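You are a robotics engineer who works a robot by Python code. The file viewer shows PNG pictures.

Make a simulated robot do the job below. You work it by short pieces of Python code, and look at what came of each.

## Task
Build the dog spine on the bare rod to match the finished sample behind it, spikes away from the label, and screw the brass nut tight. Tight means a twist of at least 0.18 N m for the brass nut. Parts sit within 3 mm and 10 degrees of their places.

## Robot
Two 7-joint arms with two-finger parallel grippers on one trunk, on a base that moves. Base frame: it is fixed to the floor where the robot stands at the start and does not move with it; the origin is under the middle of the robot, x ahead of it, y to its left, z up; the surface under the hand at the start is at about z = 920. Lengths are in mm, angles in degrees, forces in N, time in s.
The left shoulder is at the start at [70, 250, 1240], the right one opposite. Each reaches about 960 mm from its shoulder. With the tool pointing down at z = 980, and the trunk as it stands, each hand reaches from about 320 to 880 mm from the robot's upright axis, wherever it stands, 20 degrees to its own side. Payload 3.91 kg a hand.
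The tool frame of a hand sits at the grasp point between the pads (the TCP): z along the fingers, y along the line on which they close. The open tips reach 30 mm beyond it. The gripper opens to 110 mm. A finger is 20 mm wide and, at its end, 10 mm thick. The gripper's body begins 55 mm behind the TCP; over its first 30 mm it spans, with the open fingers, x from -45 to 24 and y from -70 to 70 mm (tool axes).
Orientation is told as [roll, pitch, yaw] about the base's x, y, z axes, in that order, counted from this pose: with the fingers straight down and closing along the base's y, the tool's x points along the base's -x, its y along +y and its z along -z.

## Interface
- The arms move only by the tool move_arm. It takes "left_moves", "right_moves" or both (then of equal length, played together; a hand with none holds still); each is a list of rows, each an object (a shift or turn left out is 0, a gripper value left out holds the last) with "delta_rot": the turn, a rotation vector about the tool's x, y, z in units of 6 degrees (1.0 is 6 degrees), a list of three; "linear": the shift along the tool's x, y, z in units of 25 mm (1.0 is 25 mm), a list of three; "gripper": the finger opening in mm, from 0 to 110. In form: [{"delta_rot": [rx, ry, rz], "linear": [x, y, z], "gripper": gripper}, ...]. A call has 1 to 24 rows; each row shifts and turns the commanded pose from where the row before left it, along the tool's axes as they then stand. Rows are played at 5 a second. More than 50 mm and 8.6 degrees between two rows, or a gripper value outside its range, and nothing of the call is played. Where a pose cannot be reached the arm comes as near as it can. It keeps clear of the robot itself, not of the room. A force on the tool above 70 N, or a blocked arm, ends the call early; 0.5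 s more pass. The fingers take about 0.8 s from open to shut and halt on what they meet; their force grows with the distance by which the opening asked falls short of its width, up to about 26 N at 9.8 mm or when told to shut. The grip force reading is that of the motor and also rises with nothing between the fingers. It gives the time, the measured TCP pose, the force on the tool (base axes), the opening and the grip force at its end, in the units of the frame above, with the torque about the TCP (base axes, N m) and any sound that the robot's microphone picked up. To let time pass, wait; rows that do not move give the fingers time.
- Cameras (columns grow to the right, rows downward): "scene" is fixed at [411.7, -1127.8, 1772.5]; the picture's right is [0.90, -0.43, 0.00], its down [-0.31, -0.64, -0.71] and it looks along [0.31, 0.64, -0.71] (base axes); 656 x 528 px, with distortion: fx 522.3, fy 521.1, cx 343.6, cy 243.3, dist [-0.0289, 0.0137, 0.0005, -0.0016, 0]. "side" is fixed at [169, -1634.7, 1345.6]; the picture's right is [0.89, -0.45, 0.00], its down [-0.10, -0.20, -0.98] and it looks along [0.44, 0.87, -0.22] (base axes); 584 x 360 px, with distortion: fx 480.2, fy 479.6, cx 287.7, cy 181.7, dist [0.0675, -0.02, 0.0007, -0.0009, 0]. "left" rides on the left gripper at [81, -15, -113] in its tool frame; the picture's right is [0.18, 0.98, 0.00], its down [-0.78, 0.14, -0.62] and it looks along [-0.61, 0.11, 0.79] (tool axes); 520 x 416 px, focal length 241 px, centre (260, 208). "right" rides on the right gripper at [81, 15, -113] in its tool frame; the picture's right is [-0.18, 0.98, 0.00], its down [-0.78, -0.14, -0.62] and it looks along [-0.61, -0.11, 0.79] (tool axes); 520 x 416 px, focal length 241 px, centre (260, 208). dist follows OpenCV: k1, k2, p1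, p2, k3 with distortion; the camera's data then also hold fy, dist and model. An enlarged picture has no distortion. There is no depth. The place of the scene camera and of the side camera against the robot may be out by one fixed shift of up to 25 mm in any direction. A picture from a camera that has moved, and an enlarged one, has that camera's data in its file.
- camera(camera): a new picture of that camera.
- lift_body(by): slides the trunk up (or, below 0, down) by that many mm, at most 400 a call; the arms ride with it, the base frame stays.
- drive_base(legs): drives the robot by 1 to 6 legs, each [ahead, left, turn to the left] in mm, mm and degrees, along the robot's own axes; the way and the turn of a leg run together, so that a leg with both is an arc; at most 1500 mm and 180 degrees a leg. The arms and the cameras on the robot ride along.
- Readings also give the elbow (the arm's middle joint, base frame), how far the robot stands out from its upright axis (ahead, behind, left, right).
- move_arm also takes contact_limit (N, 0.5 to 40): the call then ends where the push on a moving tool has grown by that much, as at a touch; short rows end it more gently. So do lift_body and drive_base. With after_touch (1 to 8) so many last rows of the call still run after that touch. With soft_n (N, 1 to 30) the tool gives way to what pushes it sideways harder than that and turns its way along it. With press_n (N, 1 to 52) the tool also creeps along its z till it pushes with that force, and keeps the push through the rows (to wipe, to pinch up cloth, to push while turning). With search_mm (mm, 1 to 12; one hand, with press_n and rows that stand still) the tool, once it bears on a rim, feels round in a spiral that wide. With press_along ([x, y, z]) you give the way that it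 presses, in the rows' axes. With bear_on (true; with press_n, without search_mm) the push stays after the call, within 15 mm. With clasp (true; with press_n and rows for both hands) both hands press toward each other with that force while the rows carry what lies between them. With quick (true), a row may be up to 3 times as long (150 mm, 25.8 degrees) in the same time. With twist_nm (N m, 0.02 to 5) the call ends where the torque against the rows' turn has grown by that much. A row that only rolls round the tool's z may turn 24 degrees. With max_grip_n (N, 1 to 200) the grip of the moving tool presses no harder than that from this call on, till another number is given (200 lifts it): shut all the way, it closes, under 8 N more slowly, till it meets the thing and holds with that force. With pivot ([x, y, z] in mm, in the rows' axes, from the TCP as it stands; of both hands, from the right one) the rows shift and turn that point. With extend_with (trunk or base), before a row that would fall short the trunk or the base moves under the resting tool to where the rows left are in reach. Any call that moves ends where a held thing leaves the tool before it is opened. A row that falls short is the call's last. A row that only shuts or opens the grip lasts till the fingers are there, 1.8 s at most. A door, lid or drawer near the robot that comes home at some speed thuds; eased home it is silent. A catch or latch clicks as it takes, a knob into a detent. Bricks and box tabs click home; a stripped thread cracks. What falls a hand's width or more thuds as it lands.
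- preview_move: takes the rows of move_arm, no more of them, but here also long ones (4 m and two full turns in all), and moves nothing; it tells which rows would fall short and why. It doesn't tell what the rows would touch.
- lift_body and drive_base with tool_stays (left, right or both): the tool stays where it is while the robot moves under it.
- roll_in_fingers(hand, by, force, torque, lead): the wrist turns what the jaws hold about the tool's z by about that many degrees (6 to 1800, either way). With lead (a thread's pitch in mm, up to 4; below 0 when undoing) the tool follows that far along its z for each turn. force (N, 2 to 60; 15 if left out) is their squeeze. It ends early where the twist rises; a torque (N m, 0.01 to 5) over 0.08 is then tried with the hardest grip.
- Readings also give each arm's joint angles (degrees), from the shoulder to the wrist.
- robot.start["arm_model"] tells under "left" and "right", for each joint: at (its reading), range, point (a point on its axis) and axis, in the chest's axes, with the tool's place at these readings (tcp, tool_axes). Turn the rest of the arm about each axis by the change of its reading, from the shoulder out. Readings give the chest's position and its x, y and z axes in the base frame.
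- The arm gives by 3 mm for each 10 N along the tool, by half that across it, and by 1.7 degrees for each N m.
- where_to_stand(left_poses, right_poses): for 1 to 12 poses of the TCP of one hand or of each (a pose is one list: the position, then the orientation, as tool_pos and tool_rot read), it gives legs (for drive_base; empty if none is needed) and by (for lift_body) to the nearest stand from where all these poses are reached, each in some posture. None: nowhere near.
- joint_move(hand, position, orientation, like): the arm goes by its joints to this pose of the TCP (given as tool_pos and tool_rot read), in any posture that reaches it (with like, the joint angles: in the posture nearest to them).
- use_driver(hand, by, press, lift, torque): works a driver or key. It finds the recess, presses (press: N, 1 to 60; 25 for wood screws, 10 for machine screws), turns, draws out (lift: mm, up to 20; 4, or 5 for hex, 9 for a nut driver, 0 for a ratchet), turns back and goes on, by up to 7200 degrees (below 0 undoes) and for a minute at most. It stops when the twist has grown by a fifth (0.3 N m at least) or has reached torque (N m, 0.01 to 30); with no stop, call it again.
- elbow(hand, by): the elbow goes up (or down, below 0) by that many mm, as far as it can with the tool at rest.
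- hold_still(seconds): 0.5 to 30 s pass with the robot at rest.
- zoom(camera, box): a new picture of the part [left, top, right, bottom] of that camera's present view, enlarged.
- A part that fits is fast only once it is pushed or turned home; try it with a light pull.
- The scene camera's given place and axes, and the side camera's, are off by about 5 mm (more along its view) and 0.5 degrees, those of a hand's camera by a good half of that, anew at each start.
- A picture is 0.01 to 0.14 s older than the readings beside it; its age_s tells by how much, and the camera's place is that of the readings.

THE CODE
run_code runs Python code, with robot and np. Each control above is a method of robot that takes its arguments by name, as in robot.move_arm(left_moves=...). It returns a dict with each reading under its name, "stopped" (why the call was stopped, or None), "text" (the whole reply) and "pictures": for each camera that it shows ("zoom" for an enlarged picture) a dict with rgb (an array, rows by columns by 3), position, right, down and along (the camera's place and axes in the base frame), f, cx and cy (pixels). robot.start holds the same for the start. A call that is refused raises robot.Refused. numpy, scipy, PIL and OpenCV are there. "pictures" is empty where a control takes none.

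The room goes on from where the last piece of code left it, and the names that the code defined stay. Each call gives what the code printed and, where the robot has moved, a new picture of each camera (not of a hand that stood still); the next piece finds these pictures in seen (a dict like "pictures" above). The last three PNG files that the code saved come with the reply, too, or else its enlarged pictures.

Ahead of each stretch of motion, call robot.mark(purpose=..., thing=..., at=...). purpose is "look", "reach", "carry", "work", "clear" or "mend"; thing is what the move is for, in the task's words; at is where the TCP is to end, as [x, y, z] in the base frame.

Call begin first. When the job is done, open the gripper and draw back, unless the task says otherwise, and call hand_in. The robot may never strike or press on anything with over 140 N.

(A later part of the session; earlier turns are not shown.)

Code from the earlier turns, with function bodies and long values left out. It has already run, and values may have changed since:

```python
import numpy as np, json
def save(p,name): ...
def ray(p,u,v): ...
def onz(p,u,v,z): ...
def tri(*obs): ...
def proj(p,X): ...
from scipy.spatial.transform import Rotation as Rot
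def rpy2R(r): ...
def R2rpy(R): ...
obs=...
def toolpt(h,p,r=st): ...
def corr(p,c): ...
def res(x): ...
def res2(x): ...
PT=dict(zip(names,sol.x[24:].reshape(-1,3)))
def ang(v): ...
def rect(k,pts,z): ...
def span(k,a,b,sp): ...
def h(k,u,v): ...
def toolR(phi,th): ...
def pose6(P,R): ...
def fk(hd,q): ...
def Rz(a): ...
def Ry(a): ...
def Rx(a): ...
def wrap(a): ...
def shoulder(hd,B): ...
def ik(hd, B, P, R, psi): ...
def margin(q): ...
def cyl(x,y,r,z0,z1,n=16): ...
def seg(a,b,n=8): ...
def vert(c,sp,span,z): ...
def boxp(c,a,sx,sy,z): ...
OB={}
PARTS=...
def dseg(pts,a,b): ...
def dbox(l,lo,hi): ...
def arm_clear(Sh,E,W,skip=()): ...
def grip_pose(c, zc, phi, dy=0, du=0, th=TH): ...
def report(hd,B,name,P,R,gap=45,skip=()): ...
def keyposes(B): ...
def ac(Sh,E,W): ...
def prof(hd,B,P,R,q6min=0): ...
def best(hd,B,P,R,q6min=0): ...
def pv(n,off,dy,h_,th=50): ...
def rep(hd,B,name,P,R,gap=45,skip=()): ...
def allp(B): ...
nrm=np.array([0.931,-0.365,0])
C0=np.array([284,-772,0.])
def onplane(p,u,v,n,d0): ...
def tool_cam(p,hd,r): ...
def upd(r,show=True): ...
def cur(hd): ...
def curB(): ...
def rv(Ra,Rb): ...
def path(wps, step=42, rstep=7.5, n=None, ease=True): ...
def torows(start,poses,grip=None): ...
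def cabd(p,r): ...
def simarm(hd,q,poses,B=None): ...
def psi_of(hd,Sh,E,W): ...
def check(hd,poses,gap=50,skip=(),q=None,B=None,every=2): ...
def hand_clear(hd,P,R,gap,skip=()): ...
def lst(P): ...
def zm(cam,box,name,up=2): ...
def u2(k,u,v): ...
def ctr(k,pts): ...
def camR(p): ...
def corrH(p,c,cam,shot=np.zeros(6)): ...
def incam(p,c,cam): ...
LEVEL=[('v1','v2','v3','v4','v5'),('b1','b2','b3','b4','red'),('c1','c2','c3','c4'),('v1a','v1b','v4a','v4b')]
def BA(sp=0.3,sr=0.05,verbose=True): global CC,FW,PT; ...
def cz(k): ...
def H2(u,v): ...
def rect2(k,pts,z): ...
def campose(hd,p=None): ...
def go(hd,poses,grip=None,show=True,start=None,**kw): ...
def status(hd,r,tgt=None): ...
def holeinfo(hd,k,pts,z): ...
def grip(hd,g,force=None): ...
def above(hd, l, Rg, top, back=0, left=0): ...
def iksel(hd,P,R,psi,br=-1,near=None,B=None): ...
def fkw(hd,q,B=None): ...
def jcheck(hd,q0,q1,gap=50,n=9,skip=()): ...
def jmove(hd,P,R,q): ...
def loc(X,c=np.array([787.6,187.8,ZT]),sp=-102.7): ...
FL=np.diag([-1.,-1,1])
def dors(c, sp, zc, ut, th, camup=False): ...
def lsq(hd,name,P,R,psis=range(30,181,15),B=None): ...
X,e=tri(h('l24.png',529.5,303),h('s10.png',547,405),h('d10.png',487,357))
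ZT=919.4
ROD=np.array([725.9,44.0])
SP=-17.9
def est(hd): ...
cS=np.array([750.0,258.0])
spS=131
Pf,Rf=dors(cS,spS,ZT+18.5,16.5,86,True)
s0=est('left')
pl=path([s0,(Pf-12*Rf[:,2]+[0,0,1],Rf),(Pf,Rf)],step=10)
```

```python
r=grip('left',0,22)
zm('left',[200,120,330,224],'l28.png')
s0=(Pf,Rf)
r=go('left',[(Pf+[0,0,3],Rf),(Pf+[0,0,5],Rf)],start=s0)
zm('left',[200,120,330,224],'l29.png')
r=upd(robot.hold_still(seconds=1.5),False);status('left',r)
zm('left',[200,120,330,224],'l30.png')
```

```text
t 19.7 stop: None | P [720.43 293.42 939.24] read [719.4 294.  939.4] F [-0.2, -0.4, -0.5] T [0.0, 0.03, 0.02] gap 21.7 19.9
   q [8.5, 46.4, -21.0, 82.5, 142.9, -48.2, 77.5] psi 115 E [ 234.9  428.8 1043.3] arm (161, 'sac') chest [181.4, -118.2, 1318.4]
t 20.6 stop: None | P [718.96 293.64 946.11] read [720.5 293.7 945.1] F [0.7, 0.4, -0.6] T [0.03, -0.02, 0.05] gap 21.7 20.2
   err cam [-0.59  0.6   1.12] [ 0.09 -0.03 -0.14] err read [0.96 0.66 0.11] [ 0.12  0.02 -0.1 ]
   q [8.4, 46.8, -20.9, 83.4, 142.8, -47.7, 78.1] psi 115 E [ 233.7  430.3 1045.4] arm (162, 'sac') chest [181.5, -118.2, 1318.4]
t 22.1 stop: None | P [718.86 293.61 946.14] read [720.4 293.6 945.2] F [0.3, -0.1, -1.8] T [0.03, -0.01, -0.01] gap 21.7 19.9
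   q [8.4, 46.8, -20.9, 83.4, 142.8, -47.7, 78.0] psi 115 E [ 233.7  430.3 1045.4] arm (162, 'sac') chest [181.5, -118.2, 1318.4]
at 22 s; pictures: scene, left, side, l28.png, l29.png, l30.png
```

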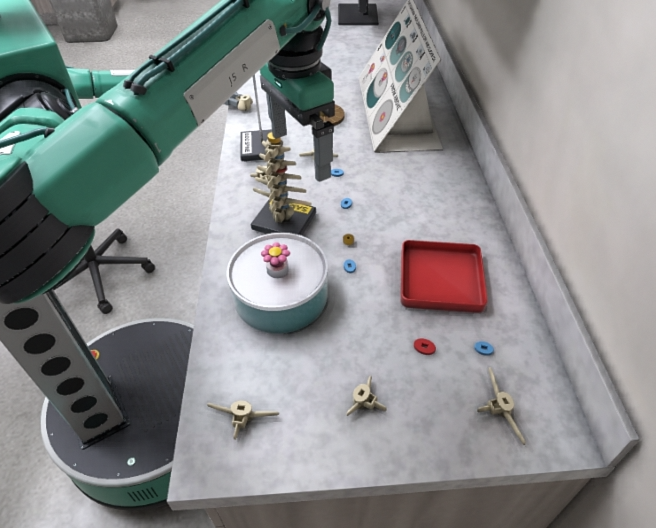

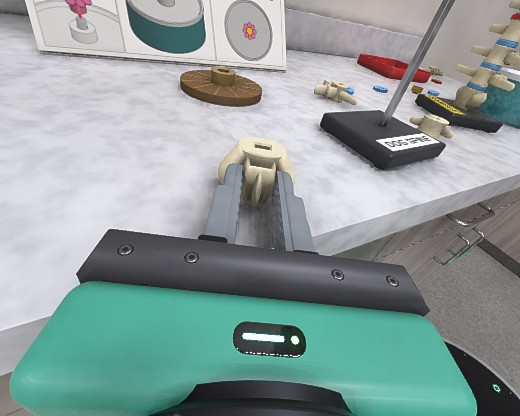

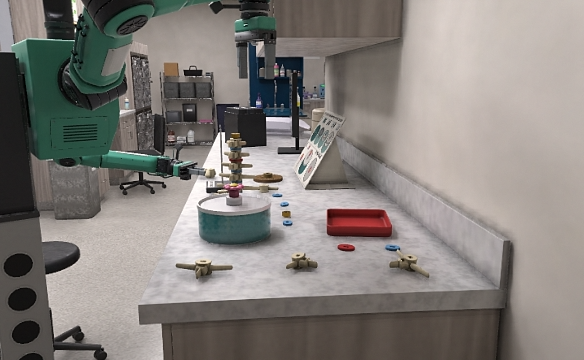

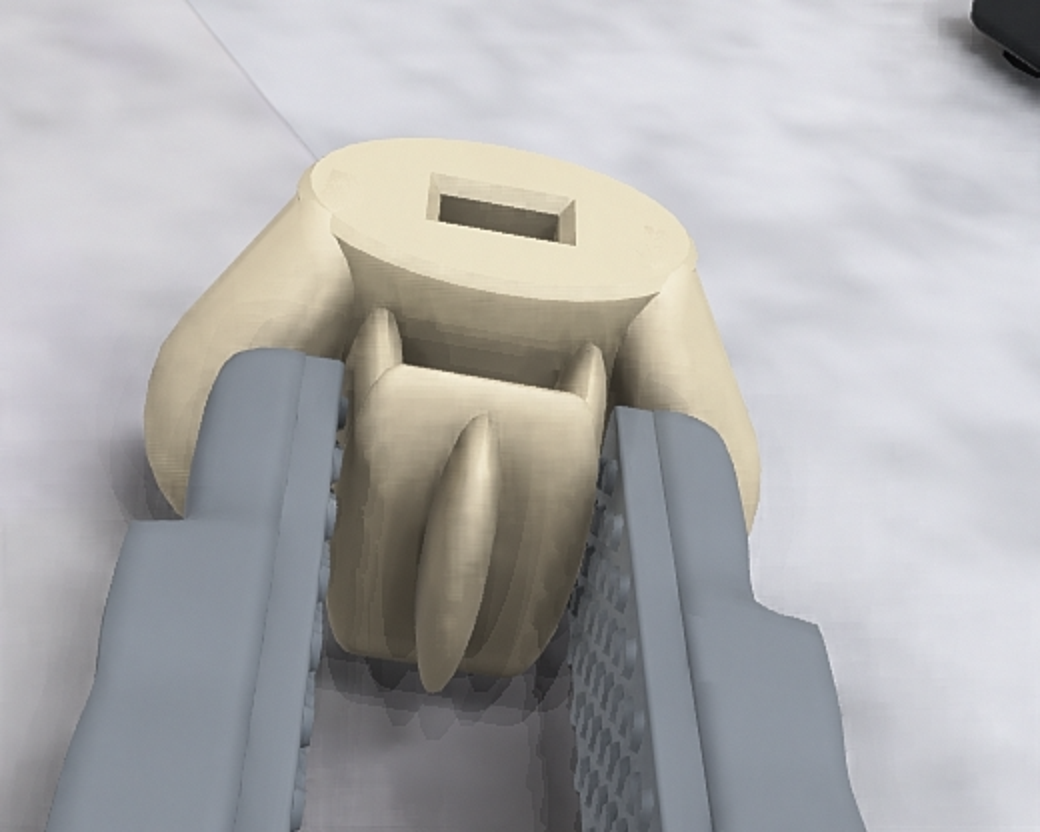

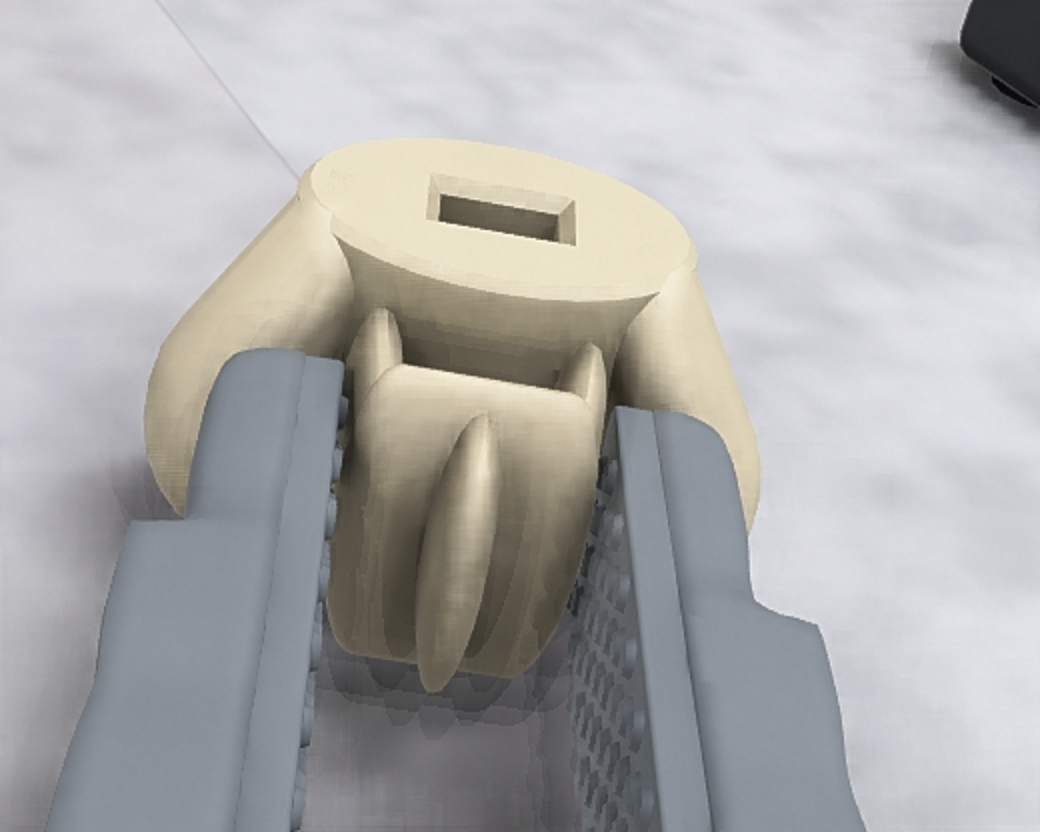

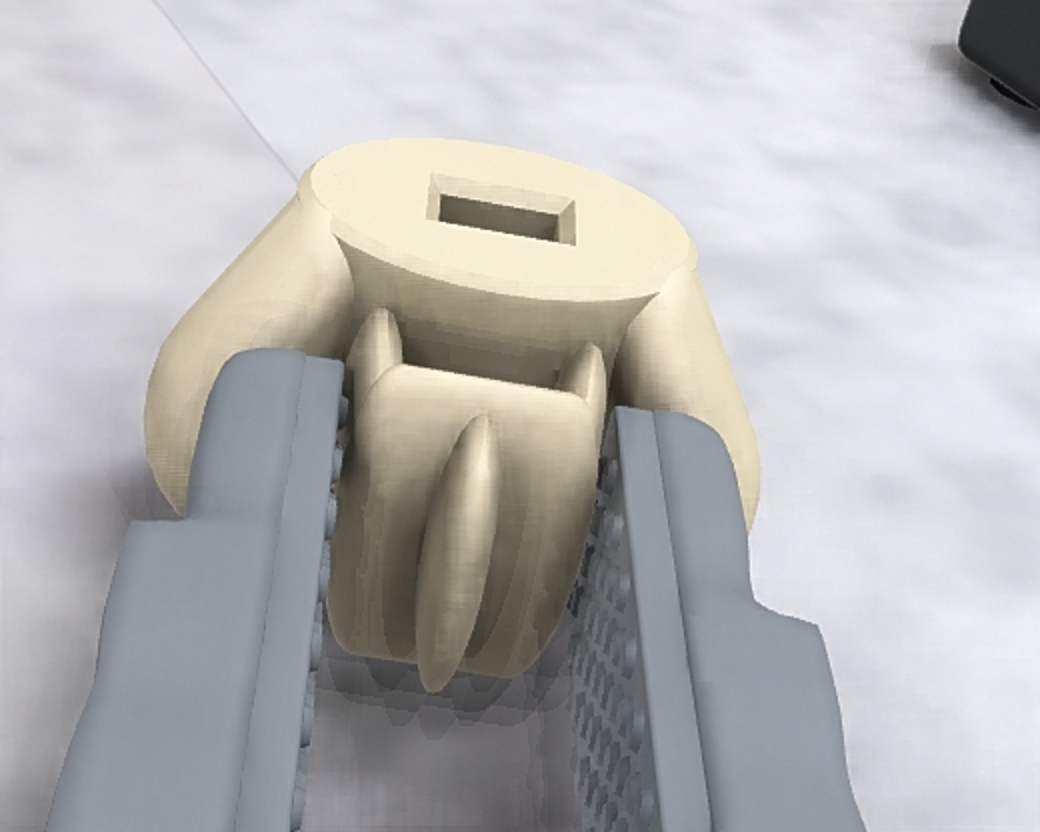

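```python
ax=Rz(spS)@[1,0,0];Fm=Rot.from_rotvec(np.pi*ax).as_matrix();cm=np.array([cS[0],cS[1],ZT+18.05])
Tm=Rz(7)@Fm
Pd=cm+Tm@(Pf-cm);Rd=Tm@Rf
print(Pd,Rd[:,2],[ (p,iksel('left',Pd,Rd,p,near=[8,46,-20,83,143,-48,-100])) for p in (115,125,135)])
s0=(Pf+[0,0,5],Rf);top=(Pf+[0,0,32],Rf)
pl=path([s0,top],step=14,n=2)
for a in np.cumsum([12,21,23,23,23,23,23,20,12]): pl.append((top[0],Rf@Rz(a)))
pl+=path([pl[-1],(Pd+[0,0,14],Rd),(Pd+[0,0,5],Rd)],step=12,rstep=4)
rows=torows(s0,pl);print(len(rows),robot.preview_move(left_moves=rows)['text'])
robot.mark(purpose='mend',thing='fallen sacrum: turn it upright and set it down',at=lst(Pd))
r=go('left',pl,start=s0)
zm('side',[165,150,262,210],'d12.png')
```

```text
[715.5  289.07 934.91] [ 0.74 -0.67  0.07] [(115, array([   5.92,   44.53,  -22.37,   82.64,  158.02,  -43.43, -116.91])), (125, array([   3.35,   38.48,  -12.94,   82.64,  144.72,  -46.71, -108.42])), (135, array([   2.17,   32.2 ,   -4.52,   82.64,  132.93,  -51.22, -101.6 ]))]
16 every row is in reach
t 25.5 stop: None | P [716.28 287.89 940.97] read [715.4 289.  940.2] F [-0.4, -0.8, -0.6] T [0.05, 0.04, 0.0] gap 21.7 20.0
   err cam [ 0.78 -1.17  1.07] [ 0.03 -0.01  0.09] err read [-0.1  -0.07  0.29] [ 0.03 -0.03 -0.1 ]
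   q [2.1, 20.3, 10.5, 84.2, 114.1, -61.7, -92.1] psi 154 E [227.4 284.4 944.6] arm (160, 'sac') chest [180.5, -118.6, 1319.1]
at 26 s; pictures: scene, left, side, d12.png
```

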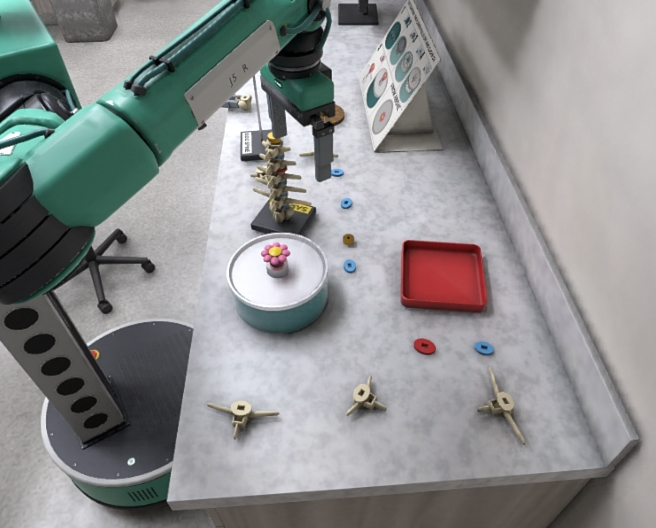

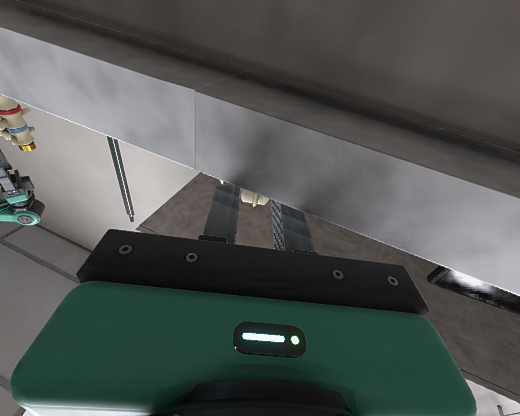

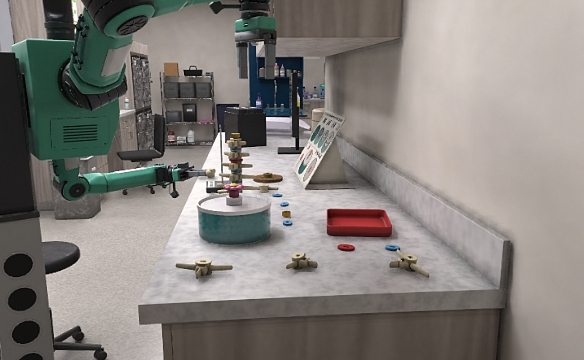

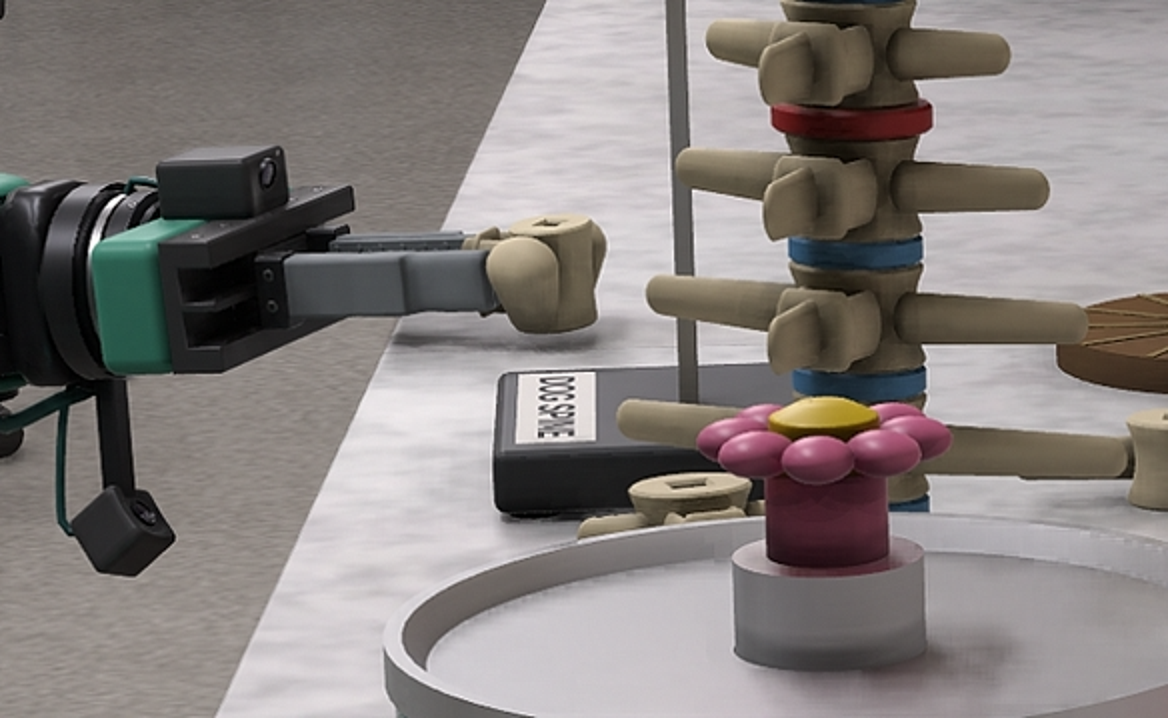

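```python
s0=(Pd+[0,0,5],Rd)
r=go('left',[(Pd+[0,0,5-d],Rd) for d in (2,3.5,4.5,5.5,6.5,7.5,8.5)],start=s0,contact_limit=2.5)
OB['rod']=seg([725.9,44,940],[725.9,44,1160],45)
for B in [(180,-119,8,1320),(180,-119,8,1420),(180,-119,8,1480),(180,-119,-15,1320),(180,-119,-15,1420),(180,-119,-15,1500),(235,20,0,1320),(235,20,0,1450)]:
    o=[]
    for z in (954,1000,1182):
        P,R=dors(ROD,SP,z,18,28);s=f'| z{z}: '
        for psi in (45,60,75,90,105):
            L=[x for x in ik('left',B,P,R,psi) if margin(x[0])>1 and x[0][5]<0]
            s+=(f'{arm_clear(*L[0][1:])[0]}/{L[0][0][6]:.0f} ' if L else '- ')
        o.append(s)
    print(B,*o)
```

```text
t 27.1 stop: stopped in row 6 (left hand): the force on the tool changed by as much as was asked; the commanded pose now lies on the row's line, as far along as the tool got | P [716.02 288.25 937.74] read [715.5 288.7 936.3] F [-0.6, 0.0, -1.0] T [-0.02, 0.01, 0.0] gap 21.7 20.7
   err cam [ 0.52 -0.82  6.33] [ 0.06 -0.01  0.03] err read [ 0.   -0.37  4.89] [-0.02  0.01  0.1 ]
   q [2.1, 20.1, 10.6, 83.6, 114.2, -62.1, -92.6] psi 155 E [229.3 281.5 945.6] arm (161, 'sac') chest [180.6, -118.6, 1319.0]
    stopped in row 6 (left hand): the force on the tool changed by as much as was asked; the commanded pose now lies on the row's line, as far along as the tool got
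(180, -119, 8, 1320) | z954: 18/-161 14/-156 8/-152 3/-151 -2/-151  | z1000: 48/-160 42/-155 34/-151 24/-149 -  | z1182: 193/-160 188/-153 178/-148 - - 
(180, -119, 8, 1420) | z954: 22/-164 16/-160 9/-157 1/-156 -8/-157  | z1000: 53/-162 47/-158 39/-155 30/-154 18/-154  | z1182: 196/-160 194/-154 188/-149 177/-146 - 
(180, -119, 8, 1480) | z954: 21/-167 16/-164 9/-162 1/-162 -9/-163  | z1000: 55/-165 49/-161 42/-158 33/-158 23/-158  | z1182: 196/-160 196/-154 192/-150 183/-148 - 
(180, -119, -15, 1320) | z954: 40/-151 35/-145 30/-141 24/-139 18/-139  | z1000: - 57/-144 49/-140 39/-137 27/-136  | z1182: - 194/-145 186/-138 171/-132 - 
(180, -119, -15, 1420) | z954: 45/-152 39/-147 31/-144 22/-144 13/-145  | z1000: 67/-151 61/-146 54/-142 43/-141 30/-142  | z1182: 196/-152 196/-144 193/-138 182/-134 - 
(180, -119, -15, 1500) | z954: 46/-155 40/-151 31/-149 21/-149 10/-151  | z1000: 68/-153 63/-148 56/-146 46/-146 33/-147  | z1182: - 196/-144 196/-140 189/-137 173/-136 
(235, 20, 0, 1320) | z954: 42/-145 41/-139 39/-134 36/-131 33/-130  | z1000: 63/-144 60/-138 55/-132 49/-129 41/-128  | z1182: 196/-144 194/-136 188/-129 177/-123 - 
(235, 20, 0, 1450) | z954: 44/-149 41/-144 37/-141 32/-139 25/-140  | z1000: 66/-147 63/-142 58/-138 52/-136 43/-136  | z1182: 196/-144 196/-137 195/-131 189/-127 175/-125
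at 27 s; pictures: scene, left, side
```

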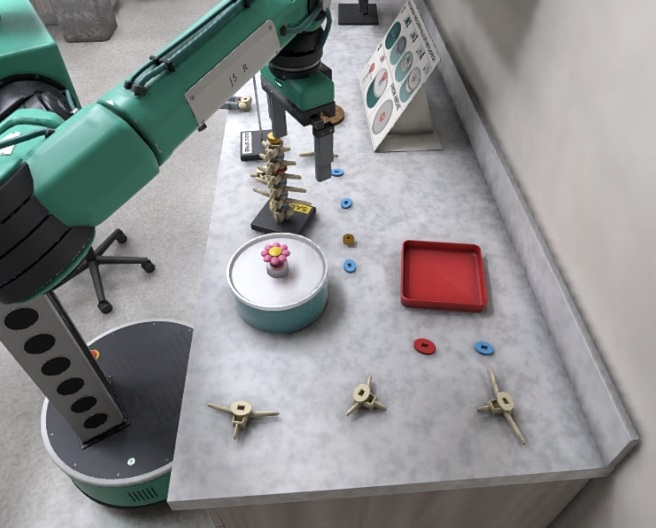

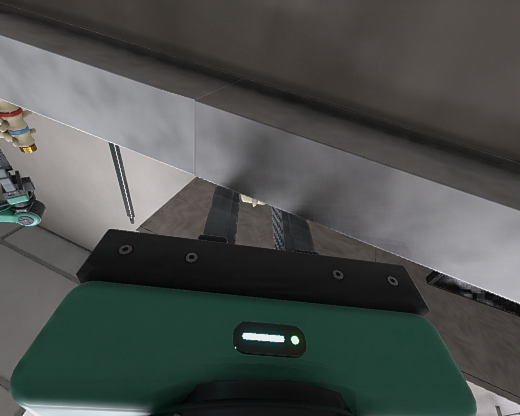

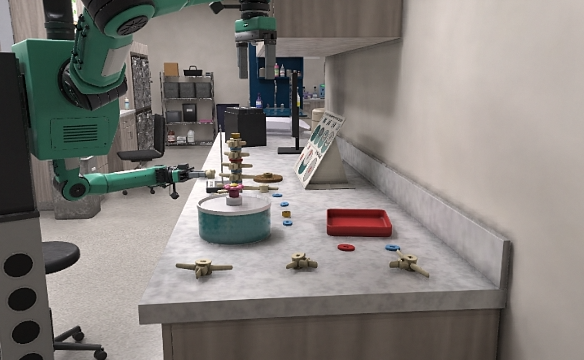

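```python
zm('side',[165,150,262,210],'d13.png');zm('scene',[190,60,299,148],'s12.png')
```

```text
at 27 s; pictures: d13.png, s12.png
```

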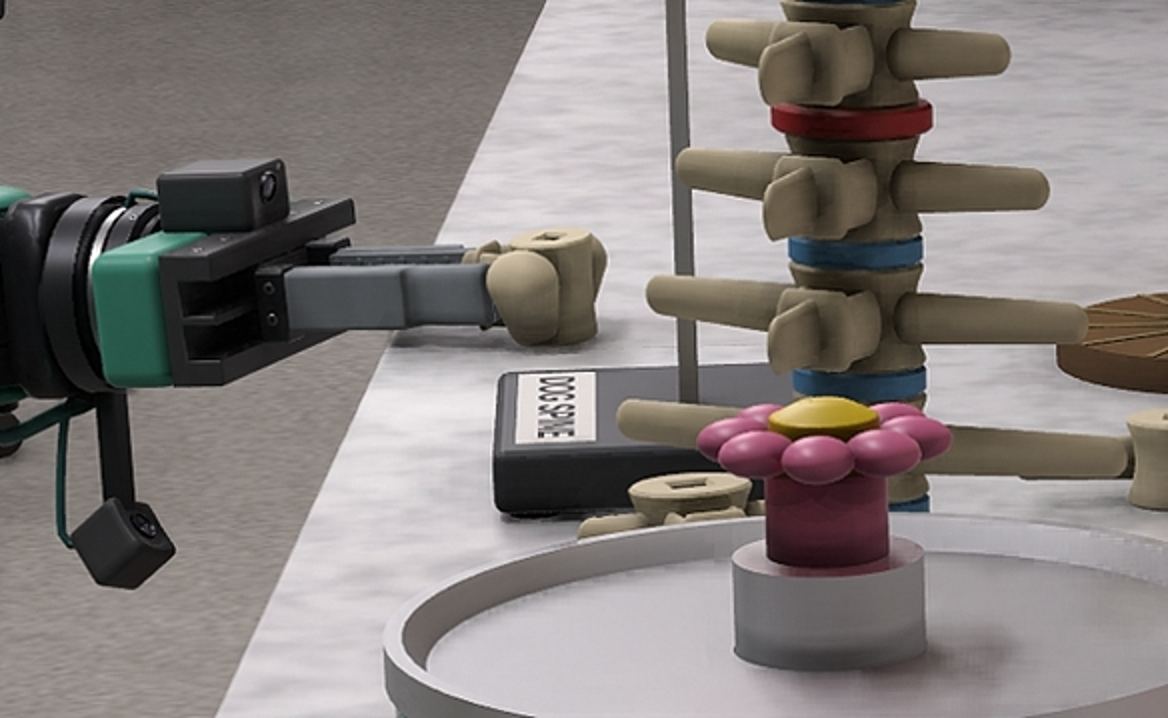

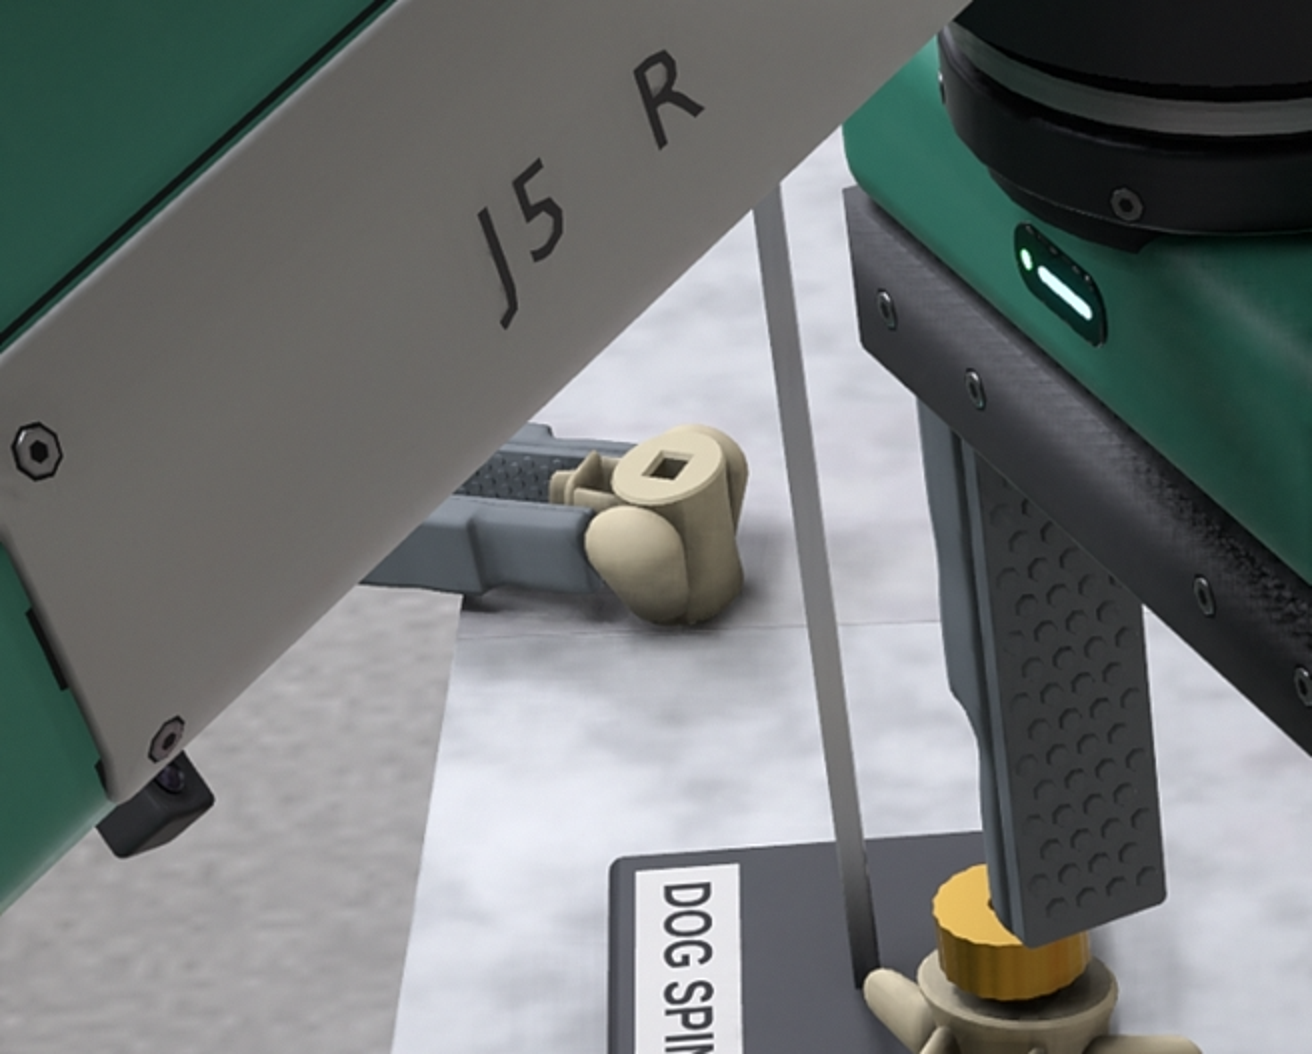

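```python
def disc_pose(c,zc,phi,th,camup=True,du=0.5):
    P,R=grip_pose(c,zc,phi,0,du,th);return (P,R) if camup else (P,R@FL)
def row(hd,B,name,P,R,skip=('rod',),gap=36,psis=(45,60,75,90,105,120)):
    s=f'   {name:14s} {str(hand_clear(hd,P,R,gap,skip)):18s}';qq=None
    for psi in psis:
        L=[x for x in ik(hd,B,P,R,psi) if margin(x[0])>1 and x[0][5]<0]
        if L: a=arm_clear(*L[0][1:]);s+=f'{a[0]:4d}{a[1][0]}';qq=L[0][0] if qq is None or psi<=75 else qq
        else: s+='    -'
    print(s,None if qq is None else qq.round(0).astype(int))
OB.pop('sac',None)
for B in [(180,-119,-15,1320),(203,-60,-12,1320),(220,-20,-15,1320),(203,-60,-25,1320)]:
    print(B)
    row('left',B,'sac seat',*dors(ROD,SP,954,18,28));row('left',B,'sac top',*dors(ROD,SP,1182,18,28))
    row('left',B,'b4 up47',*disc_pose(PT['b4'],ZT+1,-27,47),skip=())
    row('left',B,'b4 under35',*disc_pose(PT['b4'],ZT+1,-27,35,False),skip=())
    row('left',B,'b4 153 un35',*disc_pose(PT['b4'],ZT+1,153,35,False),skip=())
    for z in (979,1170):
        row('left',B,f'D1 up47 {z}',*disc_pose(ROD,z,SP-90,47));row('left',B,f'D1 un35 {z}',*disc_pose(ROD,z,SP-90,35,False))
zm('side',[40,140,200,238],'d14.png')
```

```text
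(180, -119, -15, 1320)
   sac seat       (8, 'rodbase')      40r  35r  30r  24r  18r    - [  86   46 -110   91  105  -89 -141]
   sac top        (236, 'rodbase')      - 194r 186r 171r    -    - [ 113   48 -113   96  123 -103 -138]
   b4 up47        (22, 'v106')        -7r -32r -33r -25r -14r   0r [  80   38 -114  102   18  -49  -88]
   b4 under35     (28, 'v106')        19r  -8r -37r -45r -34r -20r [  83   36 -113   98   41  -49   76]
   b4 153 un35    (28, 'v106')          -  41r  23r   9r   3r    - [  78    4 -108   29  108 -104 -167]
   D1 up47 979    (38, 'rodbase')       - 102r 102r 102r 102r 102r [  80   72 -106  104  133  -51   92]
   D1 un35 979    (38, 'rodbase')     66r  66r  66r  66r  66r  66r [  88   70 -112  109  118  -51  -72]
   D1 up47 1170   (229, 'rodbase')      - 175r 175r 175r 175r 175r [ 134   72 -141  111  146  -61  101]
   D1 un35 1170   (229, 'rodbase')      - 176r 176r 176r 176r 173r [ 135   69 -138  113  134  -62  -67]
(203, -60, -12, 1320)
   sac seat       (8, 'rodbase')      45r  42r  38r  34r  29r    - [  86   36 -111   90  108  -87 -135]
   sac top        (236, 'rodbase')   196r 195r 188r 176r    -    - [ 109   38 -108   95  125 -101 -132]
   b4 up47        (22, 'v106')       -10r -38r -43r -36r -26r -13r [  81   26 -116   99   21  -53  -85]
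   b4 under35     (28, 'v106')        17r  -8r -34r -47r -47r -33r [  83   24 -114   94   42  -51   80]
   b4 153 un35    (28, 'v106')          -    -    -    -    -    - None
   D1 up47 979    (38, 'rodbase')       - 102r 102r 102r 102r 102r [  84   63 -111  107  131  -44   99]
   D1 un35 979    (38, 'rodbase')     66r  66r  66r  66r  66r  66r [  89   60 -114  111  114  -46  -62]
   D1 up47 1170   (229, 'rodbase')      - 175r 175r 175r 175r 175r [ 120   64 -126  114  144  -54  109]
   D1 un35 1170   (229, 'rodbase')      - 176r 176r 176r 176r 175r [ 122   61 -123  116  131  -57  -58]
(220, -20, -15, 1320)
   sac seat       (8, 'rodbase')      51r  49r  46r  43r  38r    - [  87   36 -111   93  109  -84 -130]
   sac top        (236, 'rodbase')   196r 196r 191r 180r    -    - [ 109   38 -108   98  127  -99 -126]
   b4 up47        (22, 'v106')        -9r -36r -47r -49r -38r -24r [  81   24 -116   99   21  -57  -81]
   b4 under35     (28, 'v106')        19r  -3r -24r -33r -43r -47r [  84   22 -114   95   41  -55   85]
   b4 153 un35    (28, 'v106')        26r  19r  12r   6r   2r   1r [  76  -11 -110   15  111 -106 -166]
   D1 up47 979    (38, 'rodbase')       - 102r 102r 102r 102r 102r [  84   64 -112  112  126  -38  106]
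   D1 un35 979    (38, 'rodbase')     66r  66r  66r  66r  66r  66r [  89   60 -115  116  108  -42  -53]
   D1 up47 1170   (229, 'rodbase')      - 175r 175r 175r 175r 175r [ 122   65 -127  119  141  -48  115]
   D1 un35 1170   (229, 'rodbase')      - 176r 176r 176r 176r 176r [ 123   61 -124  120  128  -54  -50]
(203, -60, -25, 1320)
   sac seat       (8, 'rodbase')        -  49r  45r  40r  35r    - [  86   55 -111  101  105  -84 -131]
   sac top        (236, 'rodbase')   196r 196r 191r 178r    -    - [ 119   57 -120  106  126  -99 -128]
   b4 up47        (22, 'v106')          - -31r -45r -49r -36r -21r [  79   43 -115  109   16  -58  -81]
   b4 under35     (28, 'v106')        27r   3r -20r -32r -44r -44r [  83   42 -114  105   36  -55   86]
   b4 153 un35    (28, 'v106')        81r  56r  30r   3r -19r    - [  79   18 -107   48  112  -99 -153]
   D1 up47 979    (38, 'rodbase')       - 102r 102r 102r 102r 102r [ 65  83 -94 115 127 -43 100]
   D1 un35 979    (38, 'rodbase')     66r  66r  66r  66r  66r  66r [  89   81 -115  119  109  -45  -60]
   D1 up47 1170   (229, 'rodbase')      - 175r 175r 175r 175r 175r [ -4 103  -3 122 143 -53 108]
   D1 un35 1170   (229, 'rodbase')      - 176r 176r 176r 176r 175r [-14 106  11 124 131 -56 -58]
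at 27 s; pictures: d14.png
```

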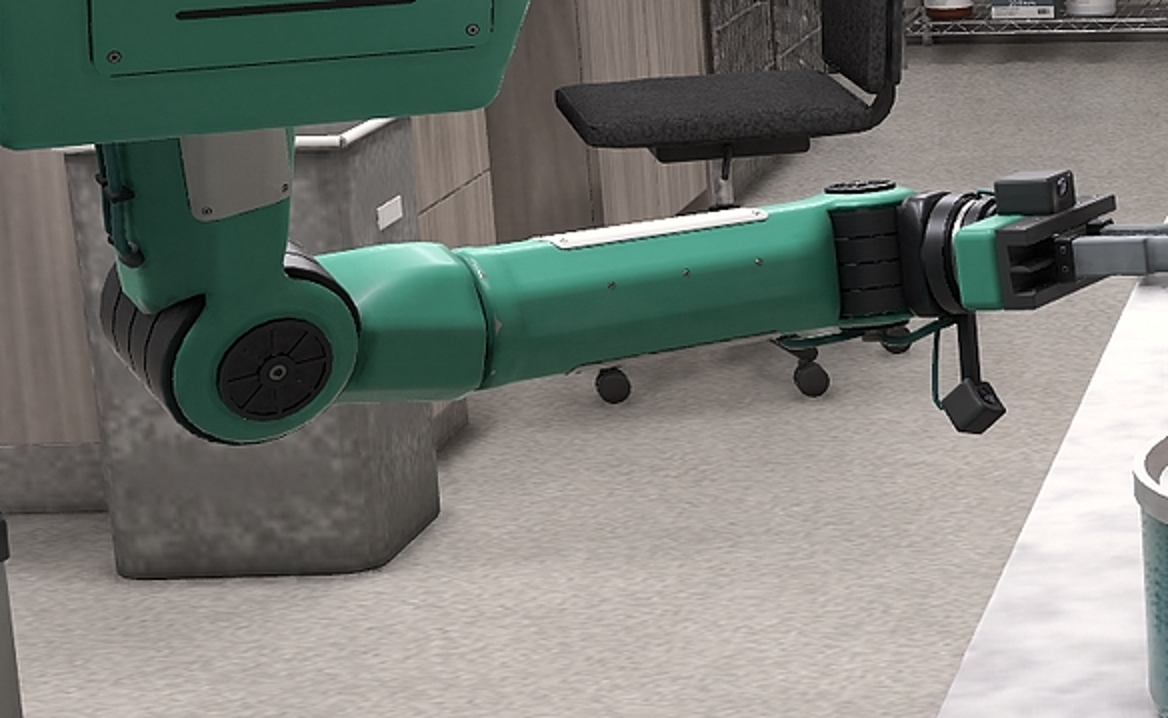

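```python
ZC={'v145':997.7,'v126':1031.5,'v106':1065.3,'v86':1099.1,'v65':1132.9}
ZD=[978,1011.5,1045.3,1079,1113]
def survey(B):
    print(B,'D',round((C0-[B[0],B[1],0])@nrm))
    row('left',B,'sac seat',*dors(ROD,SP,957,20,28),gap=24);row('left',B,'sac top',*dors(ROD,SP,1182,20,28))
    for n,th,cu in (('v145',18,False),('v126',18,False),('v106',8,True),('v86',0,True),('v65',8,True)):
        c,sp,_=PARTS[n]
        row('right',B,n+' pick',*dors(c,sp,ZT+5,38,th,cu),skip=(n,),gap=25)
        row('right',B,n+' seat',*dors(ROD,SP,ZC[n]-8,38,th,cu),gap=10)
    row('right',B,'vert top out',*dors(ROD,SP,1172,38,18,False));row('right',B,'vert top in',*dors(ROD,SP,1172,38,8,True))
    for n in ('v106','v65'):
        c,sp,_=PARTS[n];row('left',B,'L '+n+' pick',*dors(c,sp,ZT+5,38,8,True),skip=(n,),gap=25)
    for n,a in (('b4',153),('b4',-27),('b3',48.5),('b3',-131.5),('b2',-107),('b1',-42),('red',-50)):
        row('right',B,f'{n} {a} un',*disc_pose(PT[n],ZT+1,a,35,False),skip=('v145',))
        row('right',B,f'{n} {a} up',*disc_pose(PT[n],ZT+1,a,46),skip=('v145',))
    row('left',B,'L b4 -14 un',*disc_pose(PT['b4'],ZT+1,-14,35,False),skip=())
    for z in (979,1012,1170):
        row('right',B,f'D un {z}',*disc_pose(ROD,z,SP+90,35,False));row('right',B,f'D up {z}',*disc_pose(ROD,z,SP+90,46))
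survey((215,-35,5,1320));survey((180,-119,8,1320))
```

```text
(215, -35, 5, 1320) D 333
   sac seat       (11, 'rodbase')     35r  32r  29r  25r  20r    - [  86    8 -110   73  110  -91 -142]
   sac top        (236, 'rodbase')   196r 192r 184r 171r    -    - [ 103   11 -102   78  124 -105 -137]
   v145 pick      (89, 'v86')        153v 153v 153v 153v 153v 130f [ 56  74 -76  42 104 -54 -19]
   v145 seat      (46, 'rodbase')     61r  61r  61r  38s -12s -51s [  90   13 -109   81  112  -72  -96]
   v126 pick      (154, 'v86')       152v 152v 152v 152v 152v 150v [  95  131 -119   98  102  -65  -91]
   v126 seat      (80, 'rodbase')     77r  77r  77r  57s   6s -45s [  93   14 -108   83  114  -74  -95]
   v106 pick      (69, 'rodbase')     97r  88s  50s  10s -31s -61s [  85   11 -110   69   93  -77   -2]
   v106 seat      (115, 'rodbase')    82r  82r  82r  81s  24s -35s [  97   14 -106   89  105  -75   94]
   v86 pick       (125, 'flower')    150v 150v 150v 150v 150v 133v [-50  83  29  76  91 -68  42]
   v86 seat       (150, 'rodbase')   104r 104r 104r  98s  35s -29s [ 100   14 -104   94   99  -78  100]
   v65 pick       (41, 'sample')        -    -    -    - -50s -41f [ 55  42 -78 117  63 -83 169]
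   v65 seat       (183, 'rodbase')   143r 143r 143r 113s  53s -13s [ 102   15 -103   90  110  -80   94]
   vert top out   (228, 'rodbase')   193r 193r 178s 130s  74s  13s [ 105   15 -102   83  123  -85  -93]
   vert top in    (230, 'rodbase')   188r 188r 184s 133s  74s    - [ 106   15 -101   89  113  -84   93]
   L v106 pick    (69, 'rodbase')     44r  41r  38r  33r  28r  20r [  84    4 -110   63  102  -66  115]
   L v65 pick     (41, 'sample')      41s  41s  30r  15r  20r  35r [  86   -6 -113   87   87  -75   -3]
   b4 153 un      (28, 'v106')        84s  73s  56s  39s  22s   0s [  80   24 -107   55  125  -85 -124]
   b4 153 up      (28, 'v106')        56s  47s  35s  20s   3s -17s [  76   19 -106   41  133  -96   49]
   b4 -27 un      (28, 'v106')        48s  20s  -9s -33s -47s -51s [  83   28 -114   98   45  -78  118]
   b4 -27 up      (22, 'v106')        39s   5s -29s -50s -50s -51s [  81   26 -116  100   34  -85  -56]
   b3 48.5 un     (17, 'sample')        -  29s  29s  29s   9f -27f [  78   62 -108  104   73  -29    6]
   b3 48.5 up     (0, 'sample')         -  36s    -    - -14f -41f [  93   60 -133  105   43   -6 -141]
   b3 -131.5 un   (48, 'sample')        -    -    -    -    -    - None
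   b3 -131.5 up   (50, 'sample')      67s  52s  32s    -    -    - [  78   22 -108   61   89 -111   -3]
   b2 -107 un     (30, 'flower')        -  40s  40s  40s    -    - [  79   58 -108  100   66  -97  159]
   b2 -107 up     (24, 'nut')           -  27s  24s    -    -    - [  77   53 -108   96   63 -106  -19]
   b1 -42 un      (39, 'tray')          - 116t 116t 116t  97f  67f [ 61  73 -85  66  59 -43  59]
   b1 -42 up      (29, 'tray')          -  89t  89t  89t  71f  44f [  51   74  -77   72   36  -40 -102]
   red -50 un     (37, 'flower')      81f  81f  81f  79f  68f  46f [ 29  83 -55  91  43 -54  84]
   red -50 up     (28, 'tray')        40f  40f  40f  40f  35f  20f [ 15  82 -43  96  24 -56 -83]
   L b4 -14 un    (26, 'v106')        25r   1r -21r -24r -17r  -4r [  83   -4 -114   76   49  -55   83]
   D un 979       (38, 'rodbase')     66r  56s  21s -16s -50s -43s [  90   27 -114  111   61  -36   32]
   D up 979       (38, 'rodbase')     47s  20s -11s -43s -50s    - [  87   31 -116  114   42  -26 -135]
   D un 1012      (71, 'rodbase')     71r  71r  46s   9s -31s -47s [  93   27 -113  113   65  -38   31]
   D up 1012      (71, 'rodbase')     66s  42s  14s -17s -49s    - [  90   32 -115  116   48  -27 -138]
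   D un 1170      (158, 'sample')    176r 176r 169s 131s  78s  19s [ 107   30 -104  116   89  -46   22]
   D up 1170      (173, 'sample')    172s 163s 143s 112s  67s  17s [ 106   35 -107  121   77  -34 -151]
(180, -119, 8, 1320) D 335
   sac seat       (11, 'rodbase')     21r  16r  10r   4r  -2r    - [  85   11 -109   66  107  -94 -152]
   sac top        (236, 'rodbase')   194r 188r 179r    -    -    - [ 103   14 -103   71  119 -109 -148]
   v145 pick      (89, 'v86')           - 153v 153v 153v 153v 136v [ 49  79 -70  59  95 -51   0]
   v145 seat      (46, 'rodbase')     61r  61r  61r  32s  -9s -49s [  89    4 -108   65  115  -75  -99]
   v126 pick      (154, 'v86')       152v 152v 152v 152v 152v 150v [  94  136 -121  112   95  -61  -78]
   v126 seat      (80, 'rodbase')     77r  77r  77r  53s  10s -33s [  91    5 -107   67  117  -77  -98]
   v106 pick      (69, 'rodbase')     88s  62s  33s   1s -31s -48s [  83    1 -109   50   96  -78   -7]
   v106 seat      (115, 'rodbase')    82r  82r  82r  78s  28s -20s [  95    6 -105   74  107  -77   91]
   v86 pick       (125, 'flower')    150v 150v 150v 150v 150v 126v [-63  82  40  87  87 -67  56]
   v86 seat       (150, 'rodbase')   104r 104r 104r  98s  41s -15s [  98    6 -103   79  101  -80   97]
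   v65 pick       (41, 'sample')        -    -    -    -    - -46s [ 47  29 -65 108  57 -93 167]
   v65 seat       (183, 'rodbase')   143r 143r 143r 114s  59s   3s [ 100    6 -102   74  111  -82   91]
   vert top out   (228, 'rodbase')   193r 193r 176s 131s  82s  31s [ 103    6 -101   68  123  -87  -95]
   vert top in    (230, 'rodbase')   188r 188r 183s 136s  82s  27s [ 104    6 -100   74  114  -86   91]
   L v106 pick    (69, 'rodbase')     24r  18r  11r   5r  -1r  -9r [  83    5 -109   55  104  -68  103]
   L v65 pick     (41, 'sample')      41s  41s  41s  41r  41s  41s [  86    1 -113   89   85  -75  -11]
   b4 153 un      (28, 'v106')        62s  56s  46s  33s  20s   7s [  79   14 -107   41  128  -87 -124]
   b4 153 up      (28, 'v106')          -   0s  -3s  -8s -13s -21s [  74    5 -106   17  135 -102   45]
   b4 -27 un      (28, 'v106')        38s  14s -12s -31s -41s -47s [  83   19 -113   88   50  -78  117]
   b4 -27 up      (22, 'v106')        28s  -2s -32s -49s -51s -51s [  81   17 -115   89   39  -85  -57]
   b3 48.5 un     (17, 'sample')        -  29s  29s  29s  14f -24f [  80   54 -110  102   65  -30   20]
   b3 48.5 up     (0, 'sample')         -  36s  36s  20f    -    - [  75   58 -108  103   50  -19 -150]
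   b3 -131.5 un   (48, 'sample')        -    -    -    -    -    - None
   b3 -131.5 up   (50, 'sample')      43s  34s  21s    -    -    - [  77   13 -108   47   91 -112   -5]
   b2 -107 un     (30, 'flower')        -  40s  40s  40s    -    - [  81   50 -110   96   71  -98  166]
   b2 -107 up     (24, 'nut')         29s  28s  27s    -    -    - [  78   45 -109   92   69 -108  -13]
   b1 -42 un      (39, 'tray')          - 116t 116t 116t 115f  87f [ 64  72 -89  73  52 -48  72]
   b1 -42 up      (29, 'tray')          -  89t  89t  89t  88f  62f [ 56  73 -83  79  32 -48 -92]
   red -50 un     (37, 'flower')      81f  81f  81f  81f  74f  56f [ 49  81 -76  97  41 -61  94]
   red -50 up     (28, 'tray')          -  40f  40f  40f  38f  26f [ 39  80 -69 100  24 -65 -75]
   L b4 -14 un    (26, 'v106')        36r  15r   1r   1r   9r  20r [  83    2 -113   76   51  -50   75]
   D un 979       (38, 'rodbase')     66r  51s  19s -15s -50s -46s [  89   18 -112  100   66  -36   31]
   D up 979       (38, 'rodbase')     43s  17s -12s -43s -49s    - [  87   22 -114  103   47  -26 -135]
   D un 1012      (71, 'rodbase')     71r  71r  44s  10s -27s -49s [  92   19 -111  102   70  -38   30]
   D up 1012      (71, 'rodbase')     62s  40s  13s -17s -47s -49s [  90   23 -113  106   52  -28 -137]
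   D un 1170      (158, 'sample')    176r 176r 167s 131s  82s  28s [ 105   21 -102  105   89  -47   23]
   D up 1170      (173, 'sample')    171s 160s 141s 112s  70s  24s [ 104   26 -105  110   77  -35 -149]
at 27 s; pictures: none, as the robot has not moved
```

```python
spS=138
X,e=tri(h('s12.png',668,466),h('d13.png',547,236));print(X,e)
cS=np.array([749.8,258.2])
Pg,Rg=dors(cS,spS,ZT+9,22.5,27)
robot.mark(purpose='mend',thing='sacrum: regrip its arch from above',at=lst(Pg))
r=grip('left',38)
s0=est('left')
pl=path([s0,dors(cS,spS,ZT+20,23,80),dors(cS,spS,ZT+17,26,52),(Pg+[0,0,3],Rg),(Pg,Rg)],rstep=7)
check('left',pl,38,every=3)
print(robot.preview_move(left_moves=torows(s0,pl))['text'])
r=go('left',pl,start=s0)
zm('left',[200,100,330,204],'l31.png')
```

```text
[749.51 258.92 955.72] [0.3897745671747365, 0.3897745671748902]
t 27.7 stop: None | P [716.03 288.15 938.06] read [715.5 288.6 936.7] F [-0.6, 0.5, 0.6] T [0.02, 0.03, 0.02] gap 38.1 0.0
   q [2.1, 20.1, 10.6, 83.7, 114.1, -62.0, -92.5] psi 155 E [229.3 281.5 945.6] arm (271, 'rodbase') chest [180.5, -118.6, 1319.1]
0 [714. 290. 939.] hand (134, 'rodbase') arm (273, 'rodbase') cab 597 psi 152 [  2  22   9  85 111 -60 -89] err 0.0
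3 [711. 293. 950.] hand (135, 'rodbase') arm (275, 'rodbase') cab 534 psi 138 [  2  34   0  95  93 -54 -64] err 0.0
6 [713. 291. 955.] hand (135, 'rodbase') arm (265, 'rodbase') cab 463 psi 130 [ 10  43 -10 100  74 -61 -41] err 0.0
9 [722. 283. 958.] hand (132, 'rodbase') arm (245, 'rodbase') cab 391 psi 128 [ 22  44 -22 100  62 -77 -27] err 0.0
10 [723. 282. 955.] hand (132, 'rodbase') arm (241, 'rodbase') cab 387 psi 128 [ 23  43 -23 100  61 -79 -26] err 0.0
every row is in reach
t 30.3 stop: None | P [722.45 282.42 954.6 ] read [722.5 283.1 953.3] F [-0.4, -0.2, 0.3] T [0.0, -0.02, -0.01] gap 38.1 0.1
   err cam [-0.51  0.05 -0.53] [ 0.04 -0.14 -0.08] err read [-0.46  0.73 -1.83] [ 0.07 -0.06 -0.15]
   q [22.2, 44.2, -22.4, 100.5, 61.1, -78.2, -25.9] psi 127 E [ 301.1  428.9 1054.6] arm (241, 'rodbase') chest [180.9, -118.2, 1319.1]
at 30 s; pictures: scene, left, side, l31.png
```

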